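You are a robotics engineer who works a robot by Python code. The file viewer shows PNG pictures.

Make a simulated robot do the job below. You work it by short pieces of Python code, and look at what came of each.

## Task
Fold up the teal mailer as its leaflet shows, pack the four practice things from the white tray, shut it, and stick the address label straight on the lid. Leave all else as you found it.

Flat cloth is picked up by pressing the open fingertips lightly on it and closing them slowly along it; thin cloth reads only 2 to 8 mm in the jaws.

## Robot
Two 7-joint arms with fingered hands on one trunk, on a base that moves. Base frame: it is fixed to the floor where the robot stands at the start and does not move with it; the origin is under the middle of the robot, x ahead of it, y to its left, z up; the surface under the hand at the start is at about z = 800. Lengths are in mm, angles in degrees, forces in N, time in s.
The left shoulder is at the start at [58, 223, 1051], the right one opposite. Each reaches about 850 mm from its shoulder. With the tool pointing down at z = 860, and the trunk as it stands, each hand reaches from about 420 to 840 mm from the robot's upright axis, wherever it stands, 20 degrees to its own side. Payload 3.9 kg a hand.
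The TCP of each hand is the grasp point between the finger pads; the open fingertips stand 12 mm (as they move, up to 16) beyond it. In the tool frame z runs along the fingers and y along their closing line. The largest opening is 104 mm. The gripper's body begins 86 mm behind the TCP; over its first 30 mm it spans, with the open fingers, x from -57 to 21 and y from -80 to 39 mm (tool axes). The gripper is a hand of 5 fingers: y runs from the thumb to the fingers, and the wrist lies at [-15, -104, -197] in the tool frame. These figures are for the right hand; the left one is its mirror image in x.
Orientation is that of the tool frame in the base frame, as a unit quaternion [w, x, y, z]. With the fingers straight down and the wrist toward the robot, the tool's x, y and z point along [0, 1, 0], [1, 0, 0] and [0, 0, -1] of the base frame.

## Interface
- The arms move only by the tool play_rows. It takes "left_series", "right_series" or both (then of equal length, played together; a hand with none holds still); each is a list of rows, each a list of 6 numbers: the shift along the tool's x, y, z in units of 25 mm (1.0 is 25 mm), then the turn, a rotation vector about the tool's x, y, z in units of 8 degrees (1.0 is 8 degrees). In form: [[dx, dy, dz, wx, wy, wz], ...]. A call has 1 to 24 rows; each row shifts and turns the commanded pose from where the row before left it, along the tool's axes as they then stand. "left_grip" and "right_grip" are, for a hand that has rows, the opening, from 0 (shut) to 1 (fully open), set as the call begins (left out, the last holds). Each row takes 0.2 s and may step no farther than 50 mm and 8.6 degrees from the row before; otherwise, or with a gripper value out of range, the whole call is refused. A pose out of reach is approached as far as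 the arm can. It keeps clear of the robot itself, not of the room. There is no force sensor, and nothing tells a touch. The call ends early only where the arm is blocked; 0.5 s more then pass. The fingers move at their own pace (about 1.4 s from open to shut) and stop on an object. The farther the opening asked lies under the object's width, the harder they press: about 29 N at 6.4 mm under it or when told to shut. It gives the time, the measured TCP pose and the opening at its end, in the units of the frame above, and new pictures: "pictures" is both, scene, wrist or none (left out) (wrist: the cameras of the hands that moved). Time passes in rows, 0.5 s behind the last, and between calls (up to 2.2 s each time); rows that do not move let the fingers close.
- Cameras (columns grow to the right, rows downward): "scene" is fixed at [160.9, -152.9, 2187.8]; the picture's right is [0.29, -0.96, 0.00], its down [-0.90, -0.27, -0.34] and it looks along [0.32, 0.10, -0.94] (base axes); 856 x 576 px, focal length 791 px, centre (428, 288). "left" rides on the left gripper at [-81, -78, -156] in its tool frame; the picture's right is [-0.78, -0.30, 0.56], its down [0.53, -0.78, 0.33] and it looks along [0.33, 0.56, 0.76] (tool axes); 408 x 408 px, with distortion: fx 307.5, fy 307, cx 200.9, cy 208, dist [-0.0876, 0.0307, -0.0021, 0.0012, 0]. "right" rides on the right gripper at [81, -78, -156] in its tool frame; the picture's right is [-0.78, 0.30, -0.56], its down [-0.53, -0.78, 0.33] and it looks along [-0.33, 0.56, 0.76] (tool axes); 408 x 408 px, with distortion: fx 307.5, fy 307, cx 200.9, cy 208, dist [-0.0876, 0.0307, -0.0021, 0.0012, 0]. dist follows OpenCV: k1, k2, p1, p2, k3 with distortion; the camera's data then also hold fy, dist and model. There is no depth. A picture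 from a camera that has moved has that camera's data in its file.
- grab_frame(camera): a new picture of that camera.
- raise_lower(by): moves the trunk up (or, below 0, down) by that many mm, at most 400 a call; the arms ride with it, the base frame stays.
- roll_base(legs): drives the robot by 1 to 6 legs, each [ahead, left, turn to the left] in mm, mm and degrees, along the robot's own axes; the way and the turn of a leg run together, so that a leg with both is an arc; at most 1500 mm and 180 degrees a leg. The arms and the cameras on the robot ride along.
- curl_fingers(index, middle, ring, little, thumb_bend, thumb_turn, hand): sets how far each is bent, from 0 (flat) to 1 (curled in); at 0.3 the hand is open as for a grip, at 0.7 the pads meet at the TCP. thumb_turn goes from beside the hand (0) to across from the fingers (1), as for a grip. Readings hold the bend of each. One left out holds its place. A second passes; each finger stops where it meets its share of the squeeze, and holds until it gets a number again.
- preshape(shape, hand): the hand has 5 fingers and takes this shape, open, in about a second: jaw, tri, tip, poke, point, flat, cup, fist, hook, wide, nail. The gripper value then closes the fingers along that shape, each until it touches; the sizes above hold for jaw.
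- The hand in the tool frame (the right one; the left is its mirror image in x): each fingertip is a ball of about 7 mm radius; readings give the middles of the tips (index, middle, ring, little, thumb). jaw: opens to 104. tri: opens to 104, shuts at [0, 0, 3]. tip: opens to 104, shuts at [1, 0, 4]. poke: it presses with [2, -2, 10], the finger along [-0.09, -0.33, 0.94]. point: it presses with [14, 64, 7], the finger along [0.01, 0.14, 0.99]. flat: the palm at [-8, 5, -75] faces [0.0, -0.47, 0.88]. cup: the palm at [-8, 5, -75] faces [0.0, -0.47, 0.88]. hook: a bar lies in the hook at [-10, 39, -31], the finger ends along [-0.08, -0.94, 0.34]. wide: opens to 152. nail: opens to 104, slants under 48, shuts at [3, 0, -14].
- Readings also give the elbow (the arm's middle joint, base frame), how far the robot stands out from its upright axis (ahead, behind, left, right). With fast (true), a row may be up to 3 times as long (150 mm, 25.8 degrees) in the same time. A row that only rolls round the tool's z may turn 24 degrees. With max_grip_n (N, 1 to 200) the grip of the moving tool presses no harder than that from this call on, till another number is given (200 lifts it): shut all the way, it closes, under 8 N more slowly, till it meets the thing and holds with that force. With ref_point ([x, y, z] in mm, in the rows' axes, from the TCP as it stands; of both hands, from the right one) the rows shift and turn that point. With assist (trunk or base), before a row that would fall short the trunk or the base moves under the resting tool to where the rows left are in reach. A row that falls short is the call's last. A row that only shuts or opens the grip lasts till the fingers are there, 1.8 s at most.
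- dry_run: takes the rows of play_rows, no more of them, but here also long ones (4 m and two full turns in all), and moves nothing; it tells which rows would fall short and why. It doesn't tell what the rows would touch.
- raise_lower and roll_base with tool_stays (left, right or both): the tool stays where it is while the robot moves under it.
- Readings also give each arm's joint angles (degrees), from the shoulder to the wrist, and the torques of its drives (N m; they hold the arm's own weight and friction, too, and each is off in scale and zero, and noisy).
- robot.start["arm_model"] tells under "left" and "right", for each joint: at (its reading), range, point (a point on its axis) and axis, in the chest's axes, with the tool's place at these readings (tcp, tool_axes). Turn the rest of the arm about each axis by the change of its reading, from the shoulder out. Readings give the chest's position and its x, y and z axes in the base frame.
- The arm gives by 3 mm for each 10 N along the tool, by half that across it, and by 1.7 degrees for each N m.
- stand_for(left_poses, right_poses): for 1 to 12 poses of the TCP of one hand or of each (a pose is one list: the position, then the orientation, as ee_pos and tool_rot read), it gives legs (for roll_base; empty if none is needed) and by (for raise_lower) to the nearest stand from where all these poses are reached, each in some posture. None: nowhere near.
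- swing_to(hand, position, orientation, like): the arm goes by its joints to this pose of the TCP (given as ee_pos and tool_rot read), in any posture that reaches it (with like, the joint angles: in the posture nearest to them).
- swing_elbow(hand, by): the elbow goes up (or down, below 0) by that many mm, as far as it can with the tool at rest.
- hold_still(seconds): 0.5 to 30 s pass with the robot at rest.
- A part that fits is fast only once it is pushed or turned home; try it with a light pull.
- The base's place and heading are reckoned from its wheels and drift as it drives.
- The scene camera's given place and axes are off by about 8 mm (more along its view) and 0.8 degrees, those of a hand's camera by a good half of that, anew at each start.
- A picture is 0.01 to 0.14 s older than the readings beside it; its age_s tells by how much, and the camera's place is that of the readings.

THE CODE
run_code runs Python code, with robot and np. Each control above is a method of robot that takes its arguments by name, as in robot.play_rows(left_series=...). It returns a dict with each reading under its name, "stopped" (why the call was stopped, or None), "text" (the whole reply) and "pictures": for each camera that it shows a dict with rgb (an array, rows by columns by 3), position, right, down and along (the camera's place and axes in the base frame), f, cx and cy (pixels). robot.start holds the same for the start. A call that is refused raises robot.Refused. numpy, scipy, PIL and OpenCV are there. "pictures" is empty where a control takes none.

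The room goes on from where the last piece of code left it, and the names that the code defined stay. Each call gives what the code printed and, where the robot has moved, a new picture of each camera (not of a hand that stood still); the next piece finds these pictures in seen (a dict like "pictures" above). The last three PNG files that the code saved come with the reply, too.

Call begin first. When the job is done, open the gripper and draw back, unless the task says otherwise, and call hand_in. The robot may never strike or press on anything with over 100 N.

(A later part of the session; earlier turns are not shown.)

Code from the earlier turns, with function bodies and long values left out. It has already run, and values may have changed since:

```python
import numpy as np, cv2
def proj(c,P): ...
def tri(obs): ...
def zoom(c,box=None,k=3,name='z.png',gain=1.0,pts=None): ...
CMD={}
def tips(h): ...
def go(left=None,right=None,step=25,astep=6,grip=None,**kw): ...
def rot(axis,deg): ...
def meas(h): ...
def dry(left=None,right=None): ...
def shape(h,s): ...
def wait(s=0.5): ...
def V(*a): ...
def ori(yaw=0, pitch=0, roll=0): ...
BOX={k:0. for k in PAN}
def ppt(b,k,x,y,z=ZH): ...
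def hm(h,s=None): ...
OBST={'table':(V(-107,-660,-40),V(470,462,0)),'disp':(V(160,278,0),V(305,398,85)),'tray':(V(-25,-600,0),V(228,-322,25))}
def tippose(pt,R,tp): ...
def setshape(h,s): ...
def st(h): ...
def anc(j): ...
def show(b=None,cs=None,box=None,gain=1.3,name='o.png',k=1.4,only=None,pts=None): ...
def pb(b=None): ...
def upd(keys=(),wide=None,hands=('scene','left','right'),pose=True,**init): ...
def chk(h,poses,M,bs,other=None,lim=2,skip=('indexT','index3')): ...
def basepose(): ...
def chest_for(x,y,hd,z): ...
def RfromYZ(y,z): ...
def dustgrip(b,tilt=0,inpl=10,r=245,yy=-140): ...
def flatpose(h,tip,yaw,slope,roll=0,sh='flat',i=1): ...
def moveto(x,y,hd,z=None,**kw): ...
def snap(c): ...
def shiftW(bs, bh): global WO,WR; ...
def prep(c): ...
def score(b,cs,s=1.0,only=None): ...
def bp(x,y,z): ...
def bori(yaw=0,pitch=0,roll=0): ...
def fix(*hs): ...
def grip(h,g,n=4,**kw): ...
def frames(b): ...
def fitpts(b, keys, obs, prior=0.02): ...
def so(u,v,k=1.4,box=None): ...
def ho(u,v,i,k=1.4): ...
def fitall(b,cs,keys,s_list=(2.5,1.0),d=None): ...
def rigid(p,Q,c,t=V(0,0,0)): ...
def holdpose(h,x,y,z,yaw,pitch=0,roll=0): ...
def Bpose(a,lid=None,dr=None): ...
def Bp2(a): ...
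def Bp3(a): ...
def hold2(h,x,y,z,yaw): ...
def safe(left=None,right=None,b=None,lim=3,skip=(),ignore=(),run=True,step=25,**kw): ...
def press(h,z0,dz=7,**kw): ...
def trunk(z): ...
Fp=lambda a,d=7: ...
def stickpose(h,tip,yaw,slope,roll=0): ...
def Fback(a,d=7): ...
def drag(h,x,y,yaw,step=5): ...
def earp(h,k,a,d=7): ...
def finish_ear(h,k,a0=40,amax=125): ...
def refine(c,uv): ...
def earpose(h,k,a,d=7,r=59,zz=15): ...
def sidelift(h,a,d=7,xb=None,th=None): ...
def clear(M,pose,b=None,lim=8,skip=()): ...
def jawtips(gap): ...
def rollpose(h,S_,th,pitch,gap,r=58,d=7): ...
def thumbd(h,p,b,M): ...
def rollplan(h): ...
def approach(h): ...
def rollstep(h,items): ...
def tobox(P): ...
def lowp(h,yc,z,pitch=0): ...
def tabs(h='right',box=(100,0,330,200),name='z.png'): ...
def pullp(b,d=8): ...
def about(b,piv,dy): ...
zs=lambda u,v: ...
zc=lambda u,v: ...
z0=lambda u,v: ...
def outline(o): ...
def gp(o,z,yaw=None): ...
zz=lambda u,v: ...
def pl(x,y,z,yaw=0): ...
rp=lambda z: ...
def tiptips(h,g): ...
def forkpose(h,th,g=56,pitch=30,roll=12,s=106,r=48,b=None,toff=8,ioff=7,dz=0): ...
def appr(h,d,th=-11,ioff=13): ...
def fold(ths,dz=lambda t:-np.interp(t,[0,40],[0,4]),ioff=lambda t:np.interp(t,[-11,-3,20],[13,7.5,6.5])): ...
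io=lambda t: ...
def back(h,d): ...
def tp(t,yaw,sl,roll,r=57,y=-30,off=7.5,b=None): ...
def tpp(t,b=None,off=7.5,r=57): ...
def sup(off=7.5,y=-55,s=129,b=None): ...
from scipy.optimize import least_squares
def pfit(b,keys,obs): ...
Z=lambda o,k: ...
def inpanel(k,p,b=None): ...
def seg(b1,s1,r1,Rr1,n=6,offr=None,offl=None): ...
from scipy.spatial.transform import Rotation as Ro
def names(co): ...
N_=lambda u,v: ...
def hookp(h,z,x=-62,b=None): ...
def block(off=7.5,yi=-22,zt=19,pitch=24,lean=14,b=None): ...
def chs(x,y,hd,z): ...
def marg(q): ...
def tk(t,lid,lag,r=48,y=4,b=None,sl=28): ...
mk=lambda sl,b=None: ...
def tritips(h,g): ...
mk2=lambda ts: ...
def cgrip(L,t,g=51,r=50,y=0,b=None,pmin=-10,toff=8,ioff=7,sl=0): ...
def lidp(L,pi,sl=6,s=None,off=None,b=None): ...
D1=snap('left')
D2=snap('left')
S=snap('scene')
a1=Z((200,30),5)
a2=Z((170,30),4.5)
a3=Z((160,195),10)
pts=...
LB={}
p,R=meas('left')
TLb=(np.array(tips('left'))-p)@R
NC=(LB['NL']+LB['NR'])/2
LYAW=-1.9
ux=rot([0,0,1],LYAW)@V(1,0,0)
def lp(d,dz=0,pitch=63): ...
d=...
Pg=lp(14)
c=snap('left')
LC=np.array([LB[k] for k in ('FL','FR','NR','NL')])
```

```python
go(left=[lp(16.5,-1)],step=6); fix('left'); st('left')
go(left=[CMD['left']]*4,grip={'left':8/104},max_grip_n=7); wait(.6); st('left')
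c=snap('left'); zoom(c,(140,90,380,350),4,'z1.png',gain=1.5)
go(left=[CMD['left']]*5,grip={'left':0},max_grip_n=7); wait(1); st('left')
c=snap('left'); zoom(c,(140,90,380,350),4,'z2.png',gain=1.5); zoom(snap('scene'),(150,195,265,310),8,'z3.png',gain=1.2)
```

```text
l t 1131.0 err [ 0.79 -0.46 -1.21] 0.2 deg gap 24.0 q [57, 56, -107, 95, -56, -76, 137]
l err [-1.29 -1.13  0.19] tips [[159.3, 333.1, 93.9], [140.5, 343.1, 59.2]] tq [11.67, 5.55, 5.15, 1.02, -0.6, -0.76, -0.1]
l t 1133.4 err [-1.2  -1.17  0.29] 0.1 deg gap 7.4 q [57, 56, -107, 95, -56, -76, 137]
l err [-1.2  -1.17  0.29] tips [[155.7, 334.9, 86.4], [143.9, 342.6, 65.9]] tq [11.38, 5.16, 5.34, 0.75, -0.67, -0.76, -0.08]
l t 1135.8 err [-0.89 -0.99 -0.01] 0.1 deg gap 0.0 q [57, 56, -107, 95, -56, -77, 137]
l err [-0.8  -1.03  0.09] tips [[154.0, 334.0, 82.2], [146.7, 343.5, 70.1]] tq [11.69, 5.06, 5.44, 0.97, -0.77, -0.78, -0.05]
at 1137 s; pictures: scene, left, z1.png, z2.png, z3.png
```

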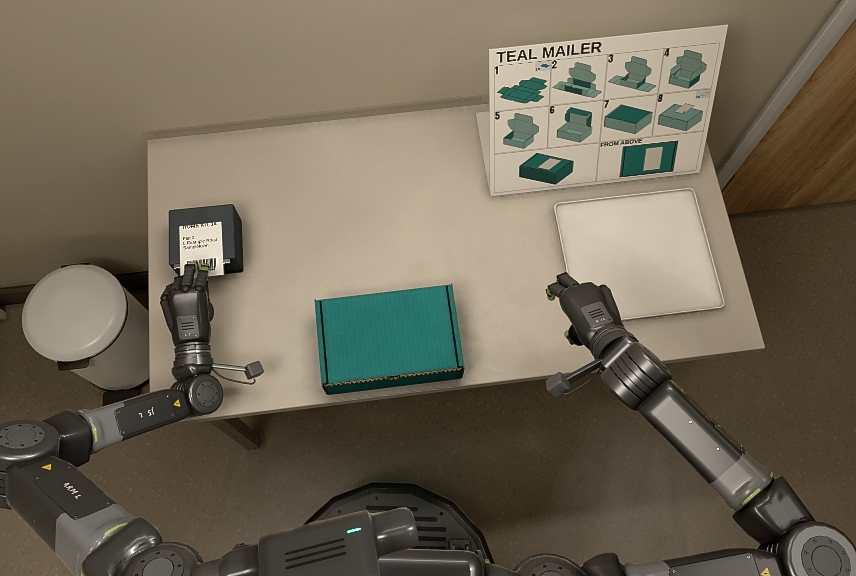

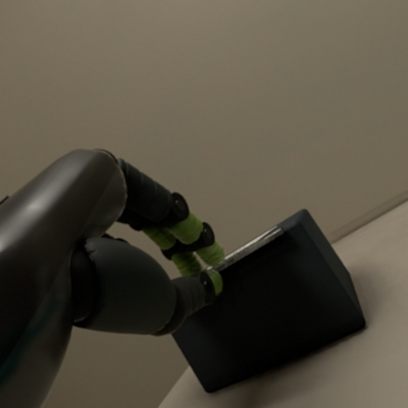

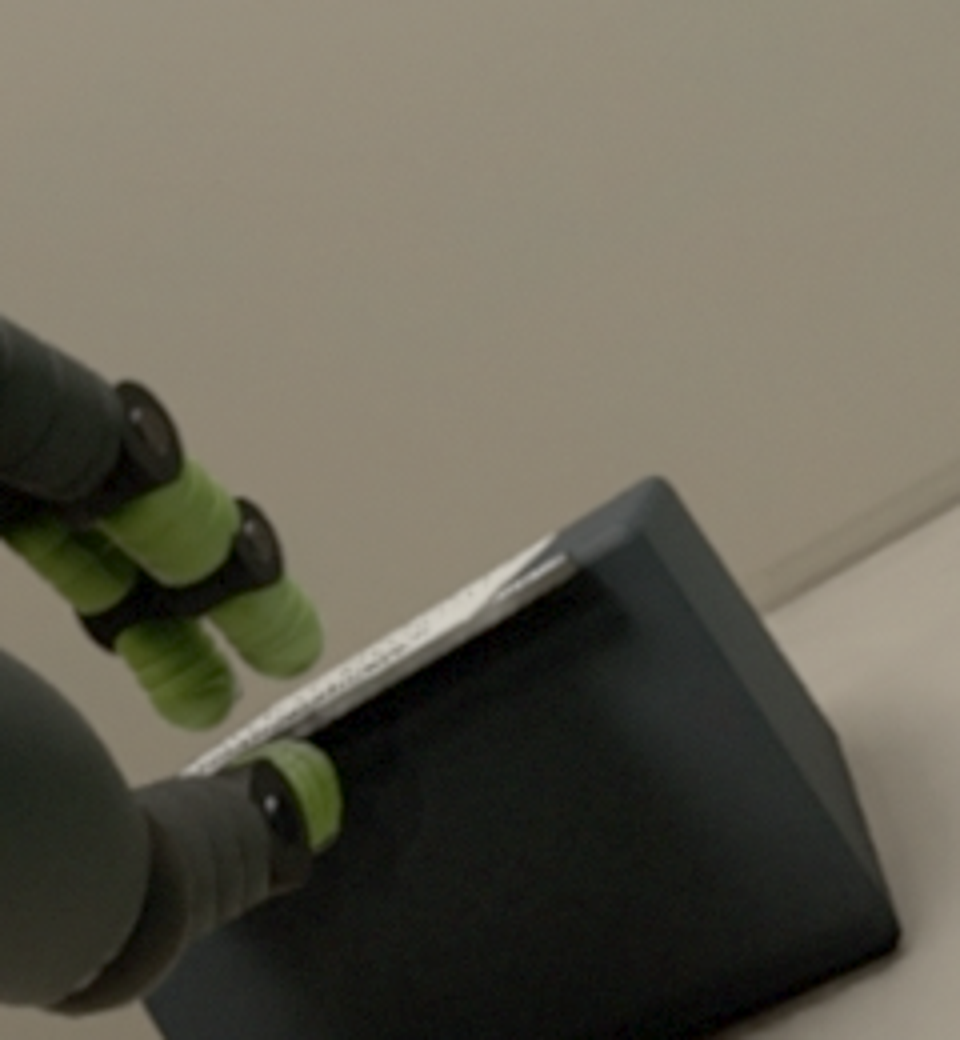

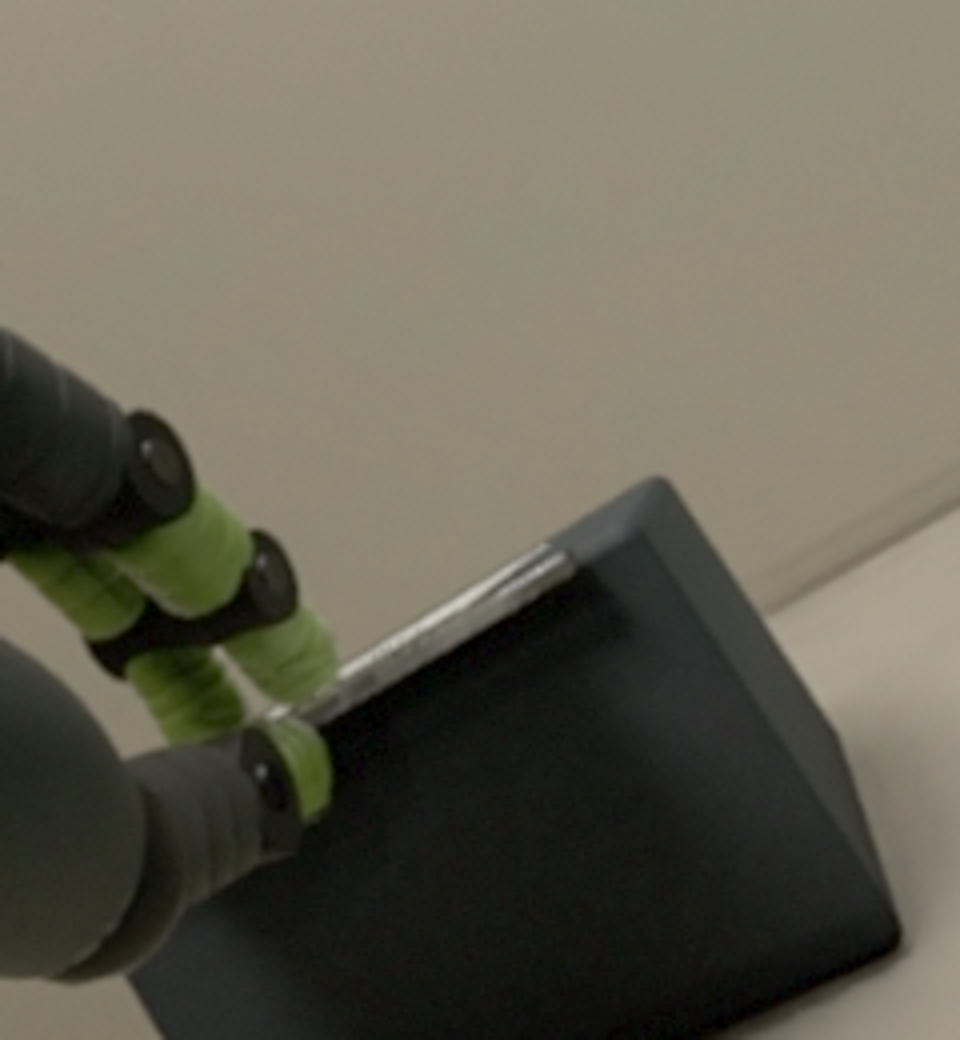

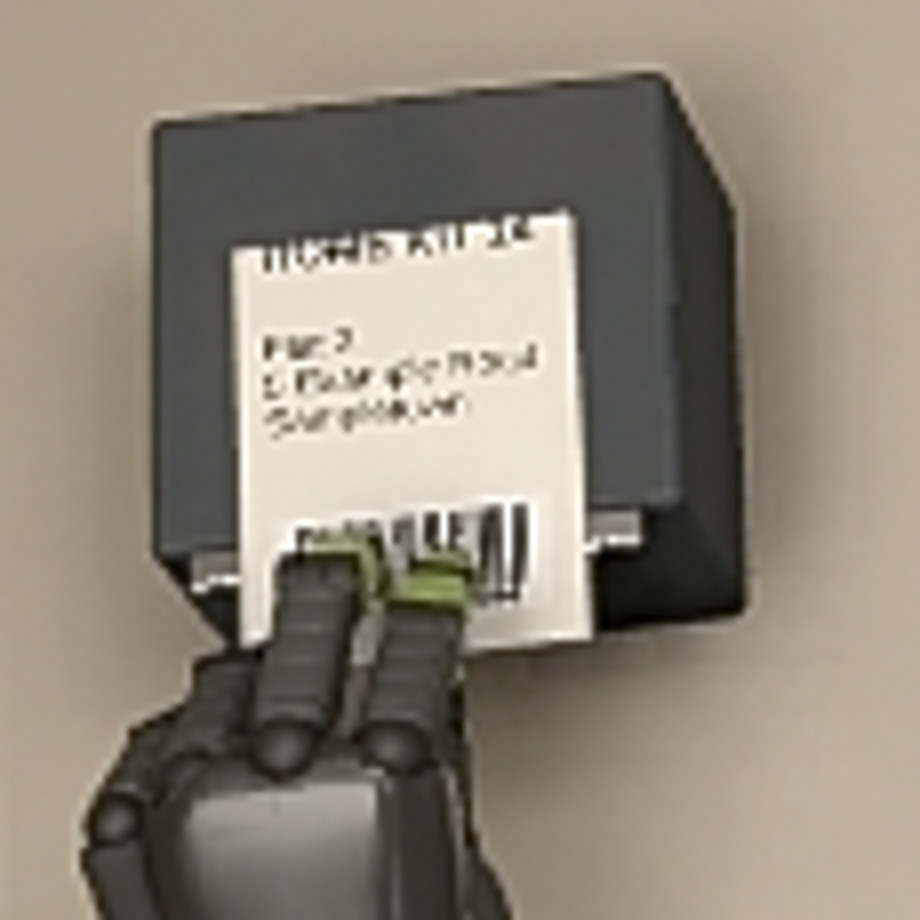

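```python
go(left=[lp(15,4,64),lp(13,11,66)],step=3,astep=1); wait(.5); st('left')
c=snap('left'); zoom(c,(140,90,380,350),4,'z2.png',gain=1.5); zoom(snap('scene'),(150,195,265,310),8,'z3.png',gain=1.2)
```

```text
l t 1138.2 err [-1.9  -0.27 -0.14] 0.4 deg gap 0.0 q [58, 56, -108, 96, -58, -80, 138]
l err [-1.81 -0.31 -0.04] tips [[149.4, 335.8, 94.3], [143.3, 343.4, 81.9]] tq [11.14, 5.1, 5.06, 0.76, -0.6, -0.71, -0.07]
at 1139 s; pictures: scene, left, z2.png, z3.png
```

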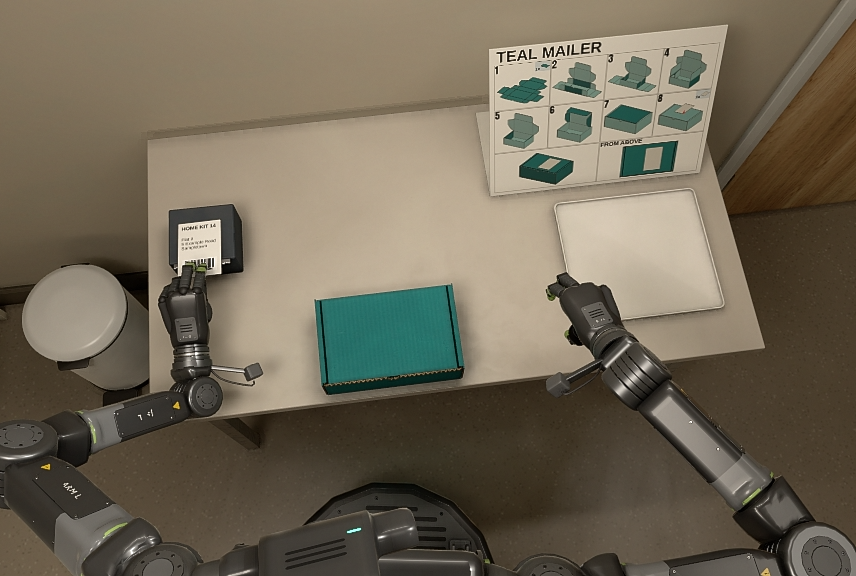

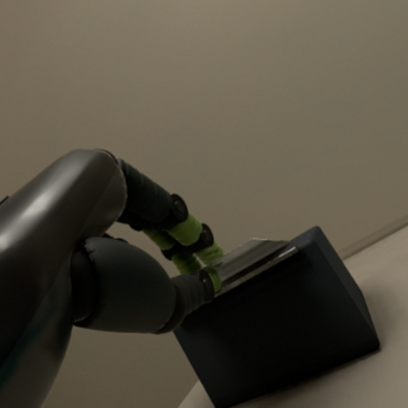

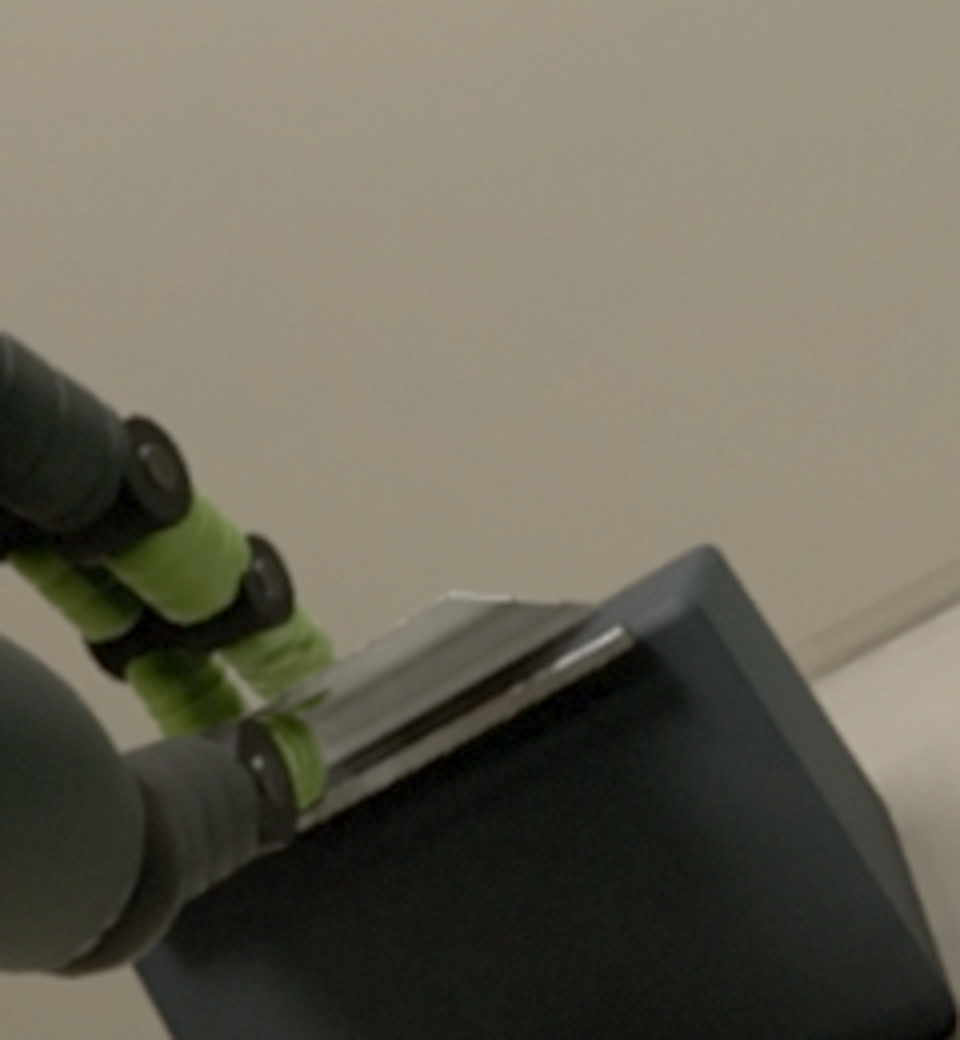

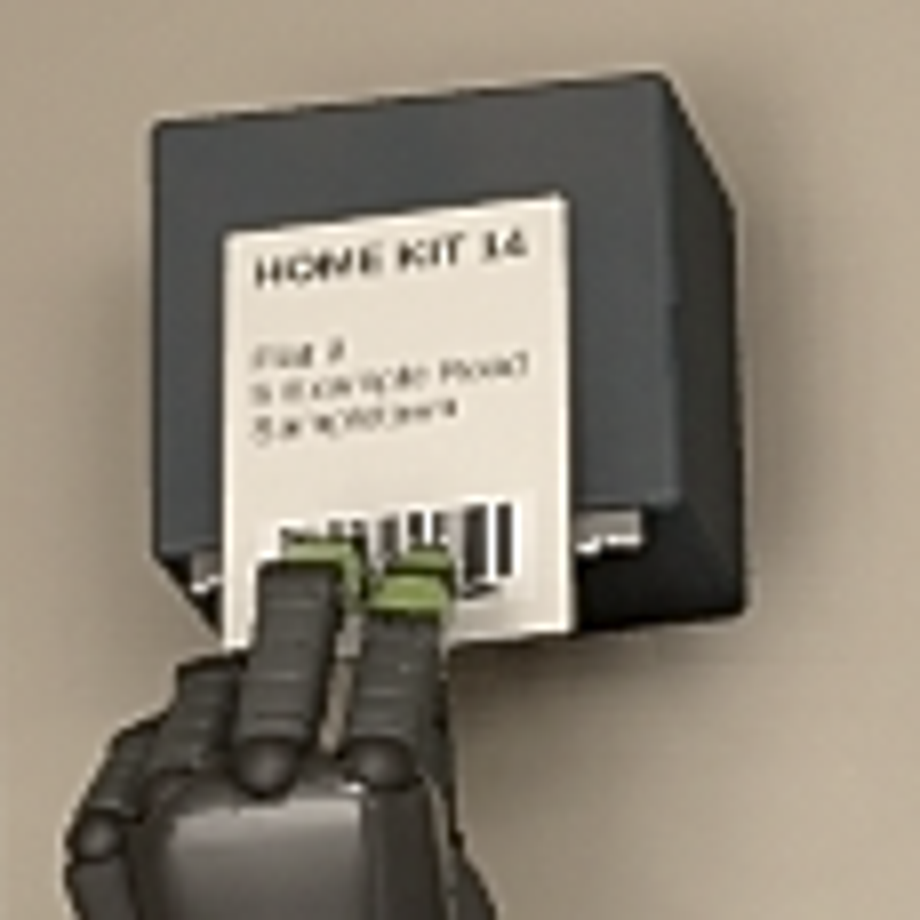

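```python
go(left=[lp(10,22,69),lp(5,40,74),lp(0,60,78)],step=4,astep=1.5); wait(1); st('left')
c=snap('left'); zoom(c,(140,120,408,408),3.5,'z2.png',gain=1.5); zoom(snap('scene'),(140,195,265,320),8,'z3.png',gain=1.2)
```

```text
l t 1141.9 err [-0.81 -0.63 -0.64] 0.3 deg gap 0.0 q [56, 57, -107, 97, -67, -88, 138]
l err [-0.93  0.76 -0.24] tips [[135.9, 336.3, 142.7], [132.0, 344.2, 131.9]] tq [10.86, 5.18, 5.0, 0.91, -0.6, -0.68, -0.09]
at 1143 s; pictures: scene, left, z2.png, z3.png
```

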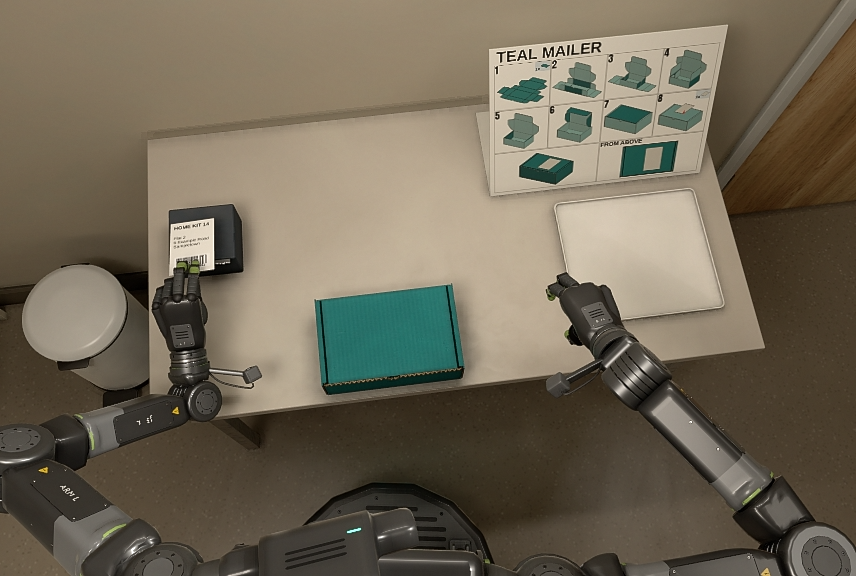

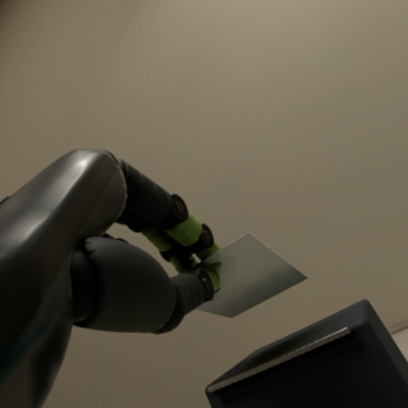

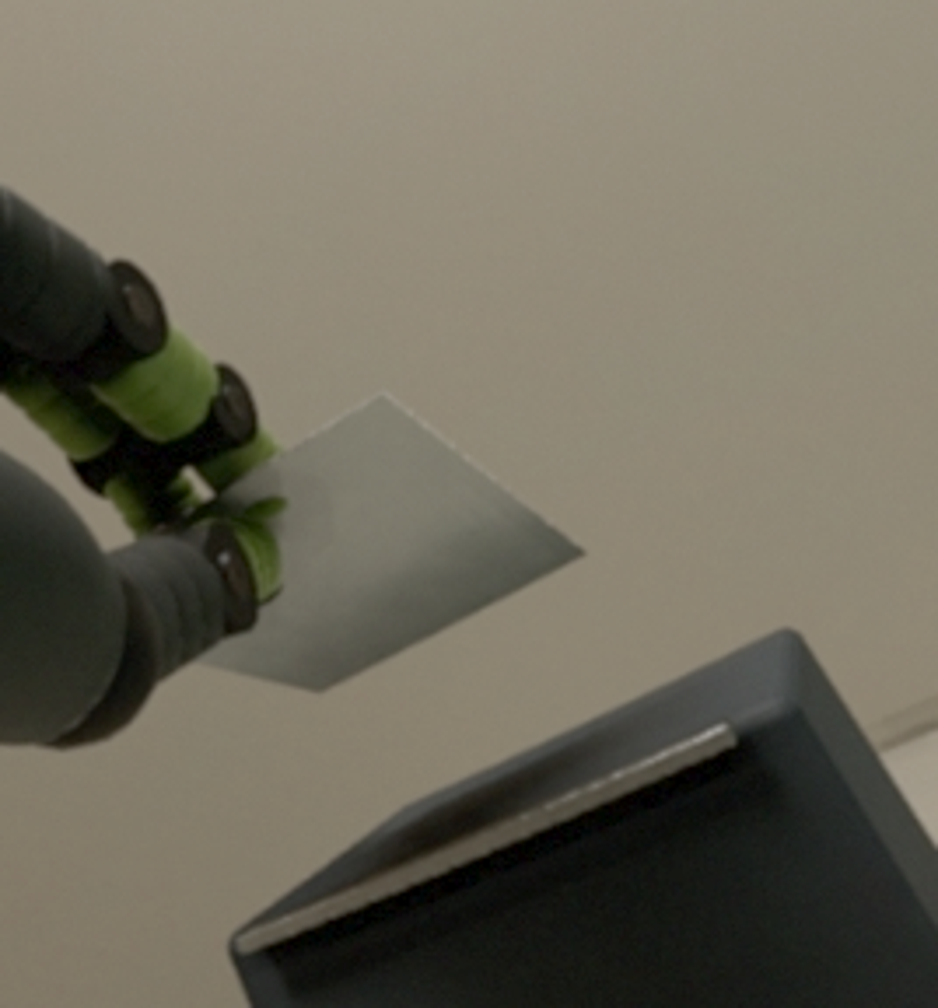

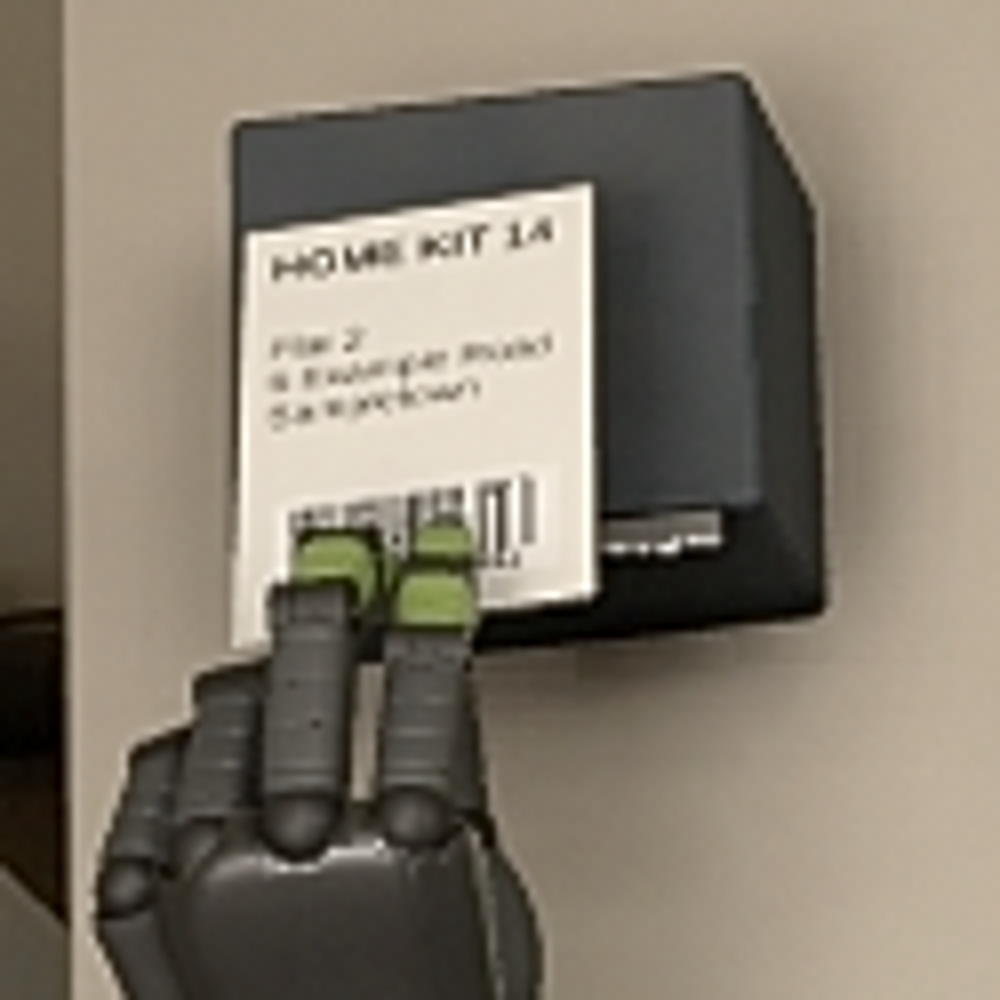

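```python
S=snap('scene'); LW,LL=76.8,114.6
LCOR=dict(FL=V(LL/2,LW/2,0),FR=V(LL/2,-LW/2,0),NR=V(-LL/2,-LW/2,0),NL=V(-LL/2,LW/2,0))
def lfit(obs,v0):
    def f(v):
        Q=Ro.from_euler('ZYX',v[3:],degrees=True).as_matrix()
        return np.concatenate([proj(c,np.array([v[:3]+Q@LCOR[k]]))[0]-uv for c,uv,k in obs])
    r=least_squares(f,np.array(v0,float)); print('label',np.round(r.x,2),np.round(r.fun,1).tolist())
    return r.x[:3],Ro.from_euler('ZYX',r.x[3:],degrees=True).as_matrix()
a1=Z((140,120),3.5); a3=Z((140,195),8)
obs=[(c,a1(385,393),'NR'),(c,a1(585,552),'FR'),(c,a1(322,691),'FL'),(S,a3(246,232),'FL'),(S,a3(592,183),'FR'),(S,a3(600,597),'NR'),(S,a3(231,648),'NL')]
lc,lR=lfit(obs,[175,343,125,-2,15,0])
p,R=meas('left'); LT=((lc-p)@R,R.T@lR); print(LT)
print([np.round((t-lc)@lR,1) for t in np.array(tips('left'))[[0,1,4]]])
```

```text
label [177.59 347.44 125.47   0.85  14.93  -0.08] [0.3, 0.1, 0.6, -0.4, -0.4, 0.0, -0.1, 0.5, -0.3, 0.3, -1.0, -0.4, -0.1, -0.0]
(array([ 3.96, -2.68, 48.29]), array([[ 0.05,  1.  ,  0.02],
       [-0.05, -0.01,  1.  ],
       [ 1.  , -0.05,  0.05]]))
[array([-44.9, -10.5,   5.8]), array([-45.7,   7.8,   5.3]), array([-45.8,  -2.6,  -5.5])]
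at 1143 s; pictures: none, as the robot has not moved
```

```python
go(left=[lp(-20,125,78)],step=15)
moveto(-535,-20,0,400)
def labelpose(beta,h=0,dx=0,dy=0,dyaw=0,b=None,ztop=81.0):
    b=b or BOX; Q=rot([0,0,1],b['yaw']+dyaw)@rot([0,1,0],beta)
    far=ppt(b,'base',LL/2+dx,-20+dy,ztop+h); cen=far-Q@V(LL/2,0,0)
    R=Q@LT[1].T; return (cen-R@LT[0],R)
Ml=hm('left')
for be in (12,14,16,18,20): print(be,clear(Ml,labelpose(be),BOX,lim=8))
setshape('right','tip'); grip('right',0,max_grip_n=20); wait(.5)
p,R=meas('right'); TRb=(np.array(tips('right'))-p)@R; print(np.round(TRb,1).tolist())
print(CMD['left'][0],CMD['right'][0])
```

```text
l t 1144.4 err [-1.    0.93 -0.54] 0.3 deg gap 0.0 q [61, 65, -106, 111, -66, -86, 130]
None (np.float64(-534.7507462747062), np.float64(-16.89400527735222), np.float64(-0.45882891238565193))
None [-557.37  -21.48  400.9 ]
12 {'F:thumb1': 7.1, 'F:thumb2': -4.6, 'lid:thumb2': -1.4, 'lid:thumb3': 0.3, 'tuck:thumb2': -1.4, 'tuck:thumb3': 2.4}
14 {'F:thumb2': -0.0, 'lid:thumb2': 2.9, 'lid:thumb3': 4.5, 'tuck:thumb2': 2.9, 'tuck:thumb3': 6.2}
16 {'F:thumb2': 4.7, 'lid:thumb2': 7.4, 'tuck:thumb2': 7.4}
18 {}
20 {}
r t 1155.9 err [0.12 0.49 1.6 ] 0.0 deg gap 60.7 q [60, 82, -64, 126, 57, -41, 35]
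[[-0.3, 50.9, 5.0], [-8.9, -4.0, -48.1], [-24.9, -7.2, -54.9], [-37.0, -8.4, -62.1], [0.1, -14.9, 1.7]]
[-20.72 304.6  204.5 ] [ -88.63 -312.96  197.3 ]
at 1156 s; pictures: scene, right, left
```

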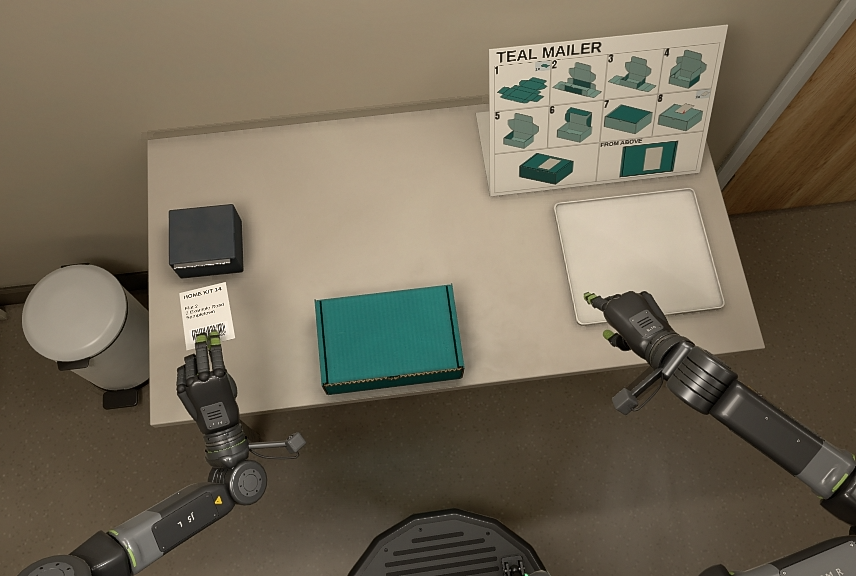

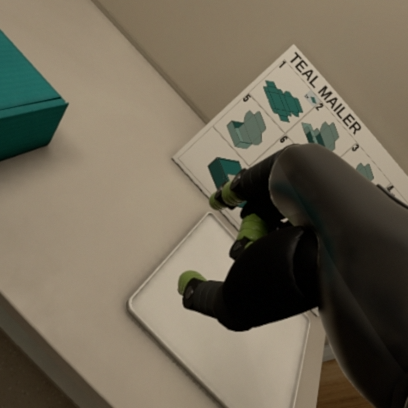

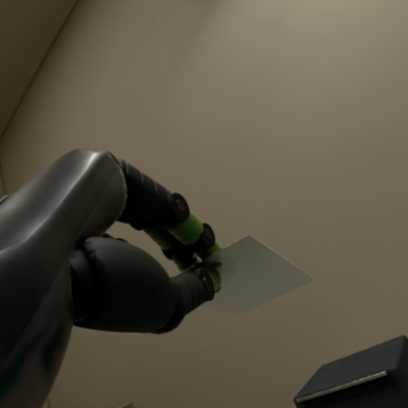

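```python
grip('right',30/104,max_grip_n=60); wait(.8); grip('right',1/104,n=6); wait(1)
p,R=meas('right'); TRb=(np.array(tips('right'))-p)@R; print(np.round(TRb,1).tolist())
c=snap('left'); S=snap('scene'); st('left')
zoom(c,(190,215,340,335),6,'z1.png',gain=1.5); zoom(S,(165,270,250,360),10,'z2.png',gain=1.0)
```

```text
r t 1159.8 err [0.21 0.45 1.7 ] 0.0 deg gap 29.7 q [60, 82, -65, 126, 57, -41, 35]
r t 1163.2 err [0.21 0.45 1.6 ] 0.0 deg gap 0.0 q [60, 82, -65, 126, 57, -41, 35]
[[4.1, -10.7, -0.8], [-9.7, -2.7, -50.8], [-25.0, -6.5, -58.9], [-37.0, -8.2, -64.7], [-7.7, 3.8, -1.1]]
l err [ 0.   0.  -0.1] tips [[-14.7, 296.4, 208.3], [-19.3, 304.4, 197.7]] tq [10.08, 4.95, 5.41, 1.23, -0.68, -0.59, -0.09]
at 1164 s; pictures: scene, right, z1.png, z2.png
```

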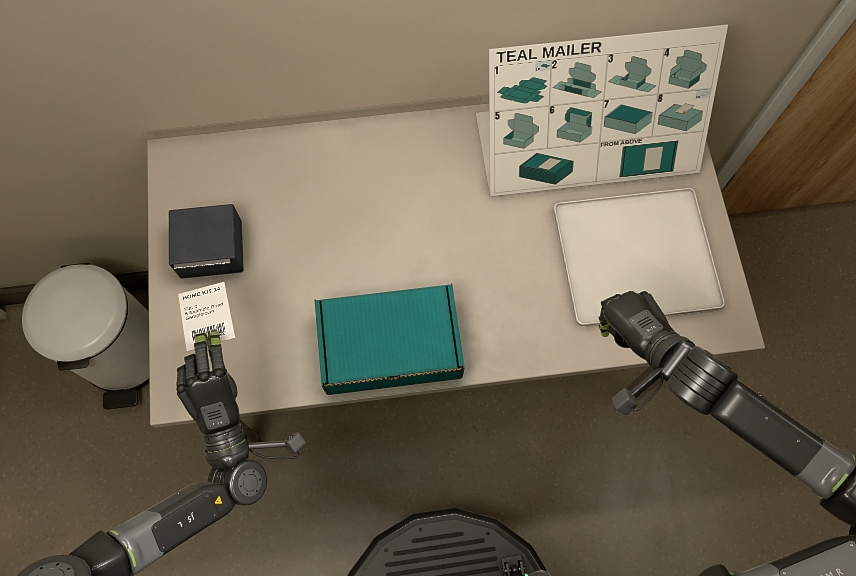

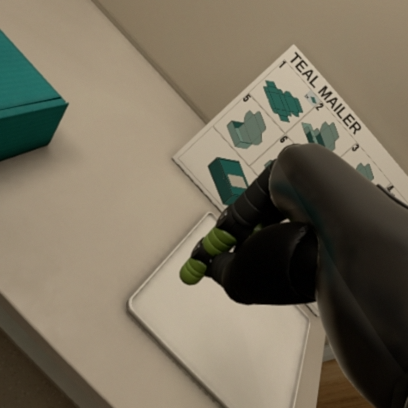

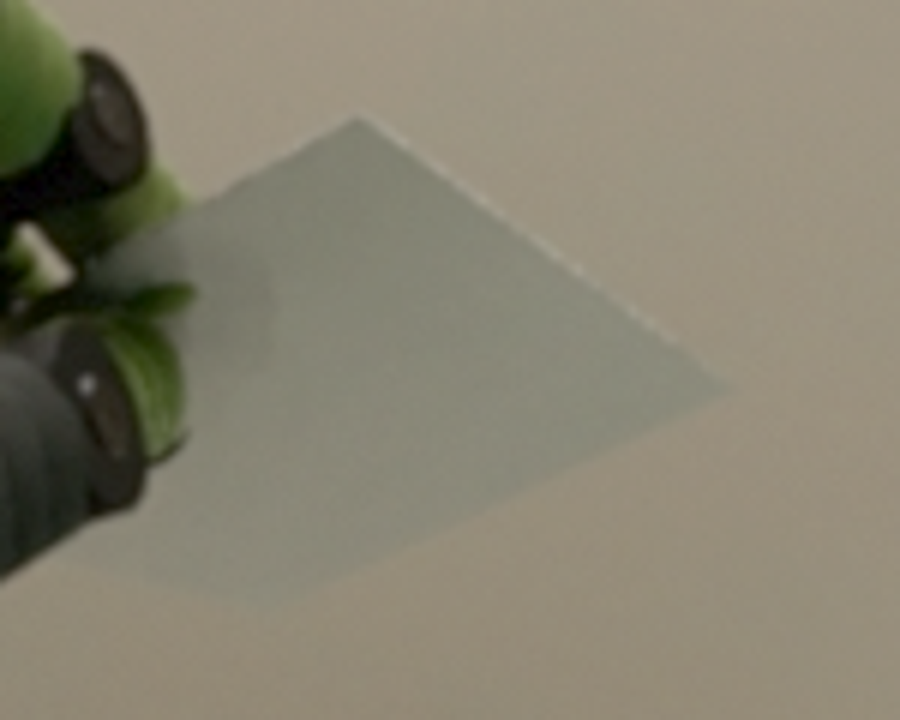

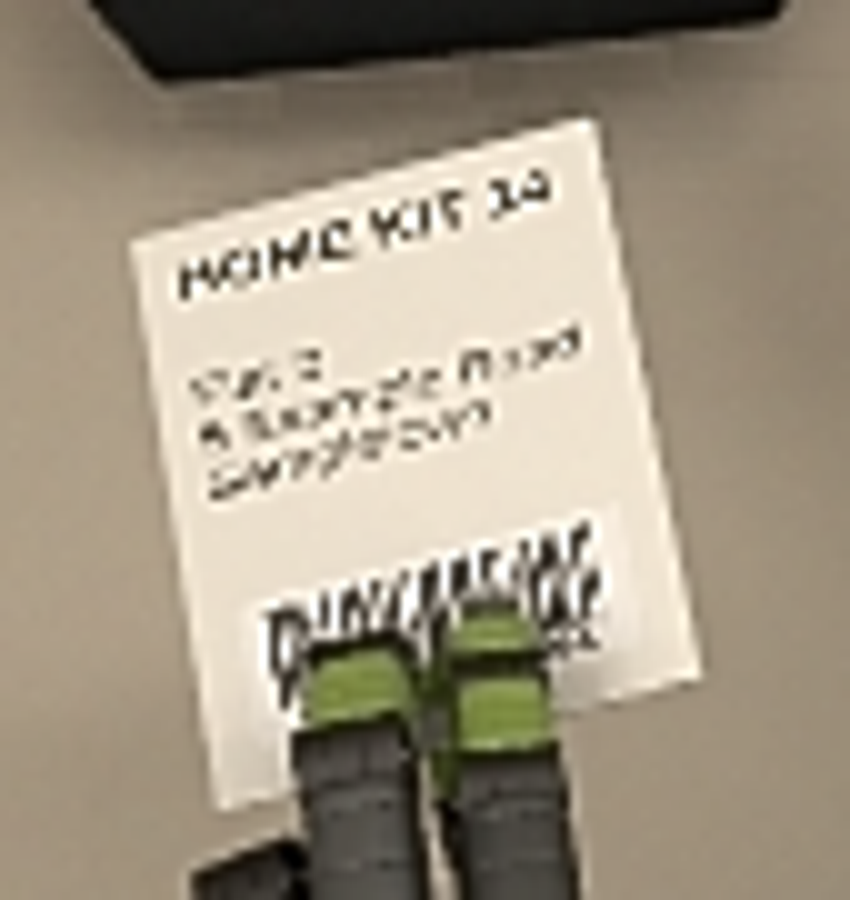

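```python
shape('right','poke')
def whitequad(c,center,rad=70,thr=None):
    # outline of the white label in a picture: subpixel edge points
    g=c['rgb'].astype(float).min(2); u,v=int(center[0]),int(center[1]); return g
from scipy.ndimage import map_coordinates, gaussian_filter
def ledge(cs,lc,lR,it=3,rng=4,fixflat=False,skipnear=True):
    v=np.r_[lc,Ro.from_matrix(lR).as_euler('ZYX',degrees=True)]; v0=v.copy()
    E=[('FL','FR'),('FR','NR'),('NR','NL'),('NL','FL')]
    for _ in range(it):
        Q=Ro.from_euler('ZYX',v[3:],degrees=True).as_matrix(); obs=[]
        for c in cs:
            im=gaussian_filter(c['rgb'].astype(float),(.6,.6,0))
            for a_,b_ in E:
                ts=np.linspace(.06,.94,15); PL=LCOR[a_]+np.outer(ts,LCOR[b_]-LCOR[a_]); uv=proj(c,v[:3]+PL@Q.T); tn=np.gradient(uv,axis=0); tn/=np.linalg.norm(tn,axis=1)[:,None]; nn=np.c_[-tn[:,1],tn[:,0]]
                for pl_,q,n in zip(PL,uv,nn):
                    s=np.arange(-rng-1,rng+1.01,.25); pts_=q+np.outer(s,n)
                    if pts_.min()<1 or pts_[:,0].max()>im.shape[1]-2 or pts_[:,1].max()>im.shape[0]-2: continue
                    pr=np.array([map_coordinates(im[...,k],[pts_[:,1],pts_[:,0]],order=1) for k in range(3)]).T
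                    if pr.max(1).min()<45 and not fixflat: continue
                    gr=np.linalg.norm(pr[4:]-pr[:-4],axis=1); i=int(np.argmax(gr))
                    if gr[i]<8 or i<2 or i>len(gr)-3: continue
                    w=np.maximum(gr-.6*gr[i],0)*(np.abs(np.arange(len(gr))-i)<7); obs.append((c,pl_,q+n*(w@s[2:-2])/w.sum(),n))
        def f(x):
            Q=Ro.from_euler('ZYX',x[3:],degrees=True).as_matrix(); out=[]
            for c in cs:
                o_=[o for o in obs if o[0] is c]
                if o_: out.append(((proj(c,x[:3]+np.array([o[1] for o in o_])@Q.T)-np.array([o[2] for o in o_]))*np.array([o[3] for o in o_])).sum(1))
            return np.concatenate(out+[(x-v0)*np.array([.02,.02,.05,.02,.05,.05])*(1 if not fixflat else np.array([1,1,100,1,100,100]))])
        r=least_squares(f,v,loss='cauchy',f_scale=.4); v=r.x; rng=max(2,rng-1)
    print('label',np.round(v,2),len(obs),round(float(np.median(np.abs(r.fun))),2))
    return v[:3],Ro.from_euler('ZYX',v[3:],degrees=True).as_matrix()
def lab_now(extra=(),rng=6):
    global LT
    p,R=meas('left'); cs=[snap('scene'),snap('left')]+[snap(h) for h in extra]
    lc,lR=ledge(cs,p+R@LT[0],R@LT[1],rng=rng,it=4); LT=((lc-p)@R,R.T@lR); return lc,lR,cs
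for i in range(5):
    lc,lR,cs=lab_now(); wait(1.0)
print(LT,[np.round((t-lc)@lR,1) for t in np.array(tips('left'))[[0,1,4]]])
cor=lambda lc,lR:np.array([lc+lR@LCOR[k] for k in LCOR])
zoom(cs[1],(190,215,340,335),6,'z1.png',gain=1.5,pts=cor(lc,lR)); zoom(cs[0],(165,270,250,360),10,'z2.png',pts=cor(lc,lR))
```

```text
label [ 24.35 314.54 188.87   9.42  15.77   1.07] 69 0.08
label [ 24.57 314.57 188.6    9.42  15.77   0.92] 64 0.1
label [ 24.57 314.57 188.57   9.41  15.76   0.86] 64 0.1
label [ 24.55 314.73 188.52   9.4   15.5    1.55] 65 0.09
label [ 24.9  314.84 188.66   9.37  15.65   1.81] 61 0.09
(array([ 3.85, -5.81, 48.83]), array([[ 0.02,  1.  , -0.03],
       [-0.07,  0.03,  1.  ],
       [ 1.  , -0.02,  0.07]])) [array([-46.6, -10.1,   7.4]), array([-46.2,   6.3,   7.8]), array([-45.6,  -2.7,  -4.4])]
at 1173 s; pictures: scene, z1.png, z2.png
```

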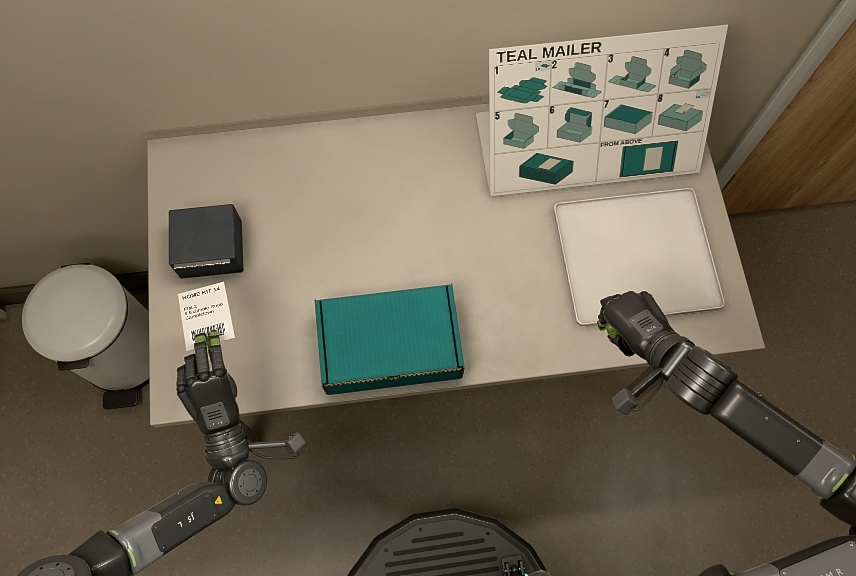

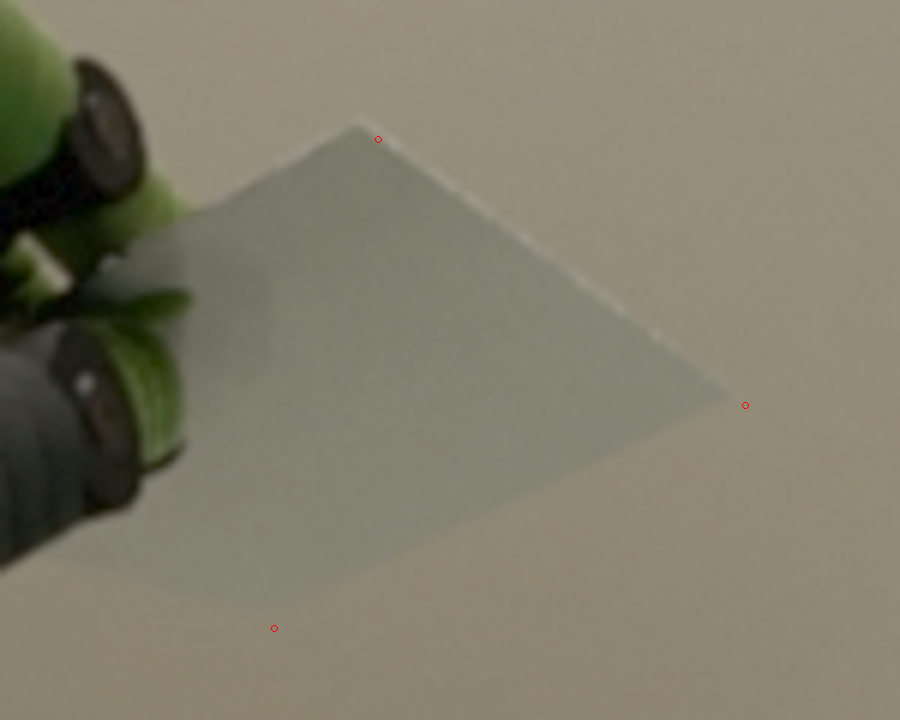

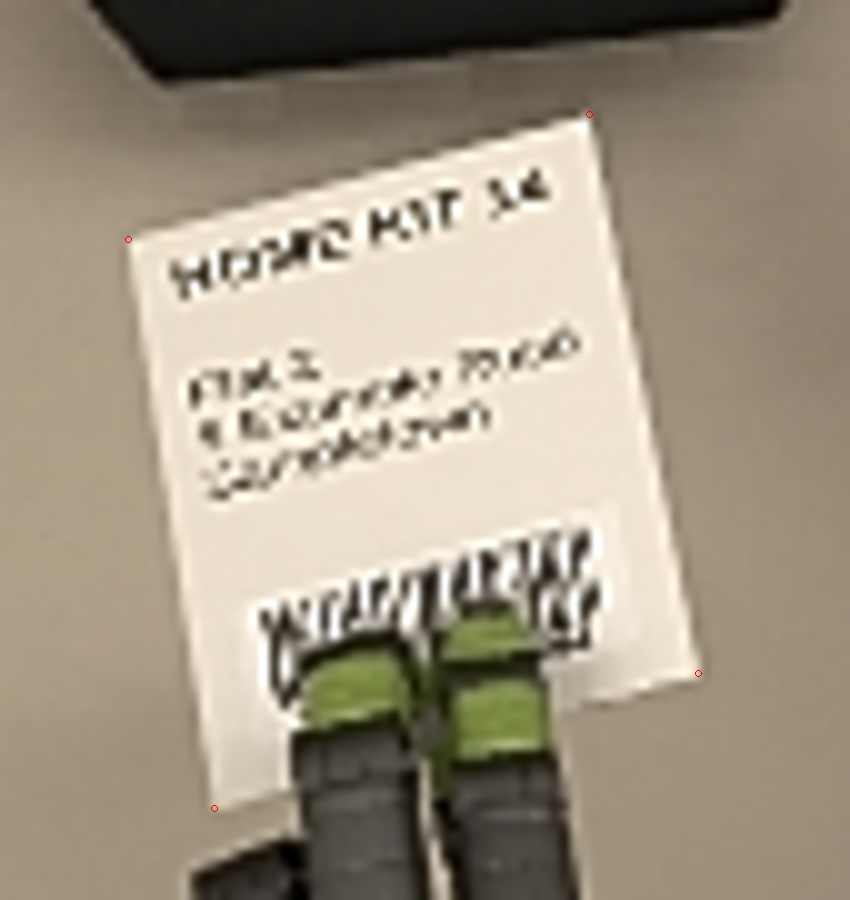

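```python
p,R=meas('right'); TRb=(np.array(tips('right'))-p)@R; print(np.round(TRb,1).tolist())
PK=TRb[0].copy()
def pin(x,y,z,yaw=70,pitch=5): return tippose(bp(x,y,z),ori(BOX['yaw']+yaw,pitch),PK)
safe(right=[(V(-20,-200,200),ori(45,10)),pin(50,-60,175)],step=30,lim=10); fix('right'); wait(.5)
upd([],hands=('scene','right')); show(BOX)
Ph=labelpose(17,h=25); mid=(Ph[0]+V(-10,110,60),Ph[1])
dry(left=[mid,Ph,labelpose(17)])
safe(left=[mid,Ph],step=15,astep=3,lim=10); fix('left'); wait(1)
lc,lR,cs=lab_now(extra=('right',),rng=7); print(tobox(lc),np.round([tobox(x) for x in cor(lc,lR)],1))
zoom(cs[2],(0,100,330,408),3,'z1.png',pts=cor(lc,lR)); zoom(cs[0],(305,270,475,405),6,'z2.png',pts=cor(lc,lR))
```

```text
[[2.3, 0.2, 3.5], [-8.6, -3.5, -47.3], [-25.1, -6.8, -55.0], [-37.2, -7.9, -62.7], [6.3, -2.8, -40.7]]
r t 1175.5 err [0.93 3.71 0.33] 0.3 deg gap 0.0 q [76, 22, -69, 73, 89, -61, -26]
{'F': 88.5, 'B': 88.5, 'lid': 92.0, 'tuck': 87.0, 'EBL': 90.0, 'EFL': 90.0, 'SL': 89.0, 'PL': 90.0, 'IL': 90.0, 'DL': 90.7, 'EBR': 90.0, 'EFR': 90.0, 'SR': 89.0, 'PR': 90.0, 'IR': 90.0, 'DR': 89.7, 'x': -17.6, 'y': 28.4, 'yaw': -1.0}
every row is in reach
left fingertips at the last pose, as now bent (base frame): [[476.0, -27.0, 919.0], [469.0, -10.0, 918.0], [398.0, -23.0, 925.0], [390.0, -14.0, 923.0], [470.0, -21.0, 908.0]]
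l t 1182.9 err [-0.08  0.7   0.13] 0.0 deg gap 0.0 q [50, 23, -105, 101, -68, -98, 109]
label [-15.78   4.34 123.82  -1.62  17.1   -0.02] 75 0.12
[  2.26 -23.99 123.82] [[ 57.5  13.8 107. ]
 [ 56.6 -63.  107. ]
 [-52.9 -61.8 140.7]
 [-52.1  15.  140.7]]
at 1184 s; pictures: scene, right, left, o.png, z1.png, z2.png
```

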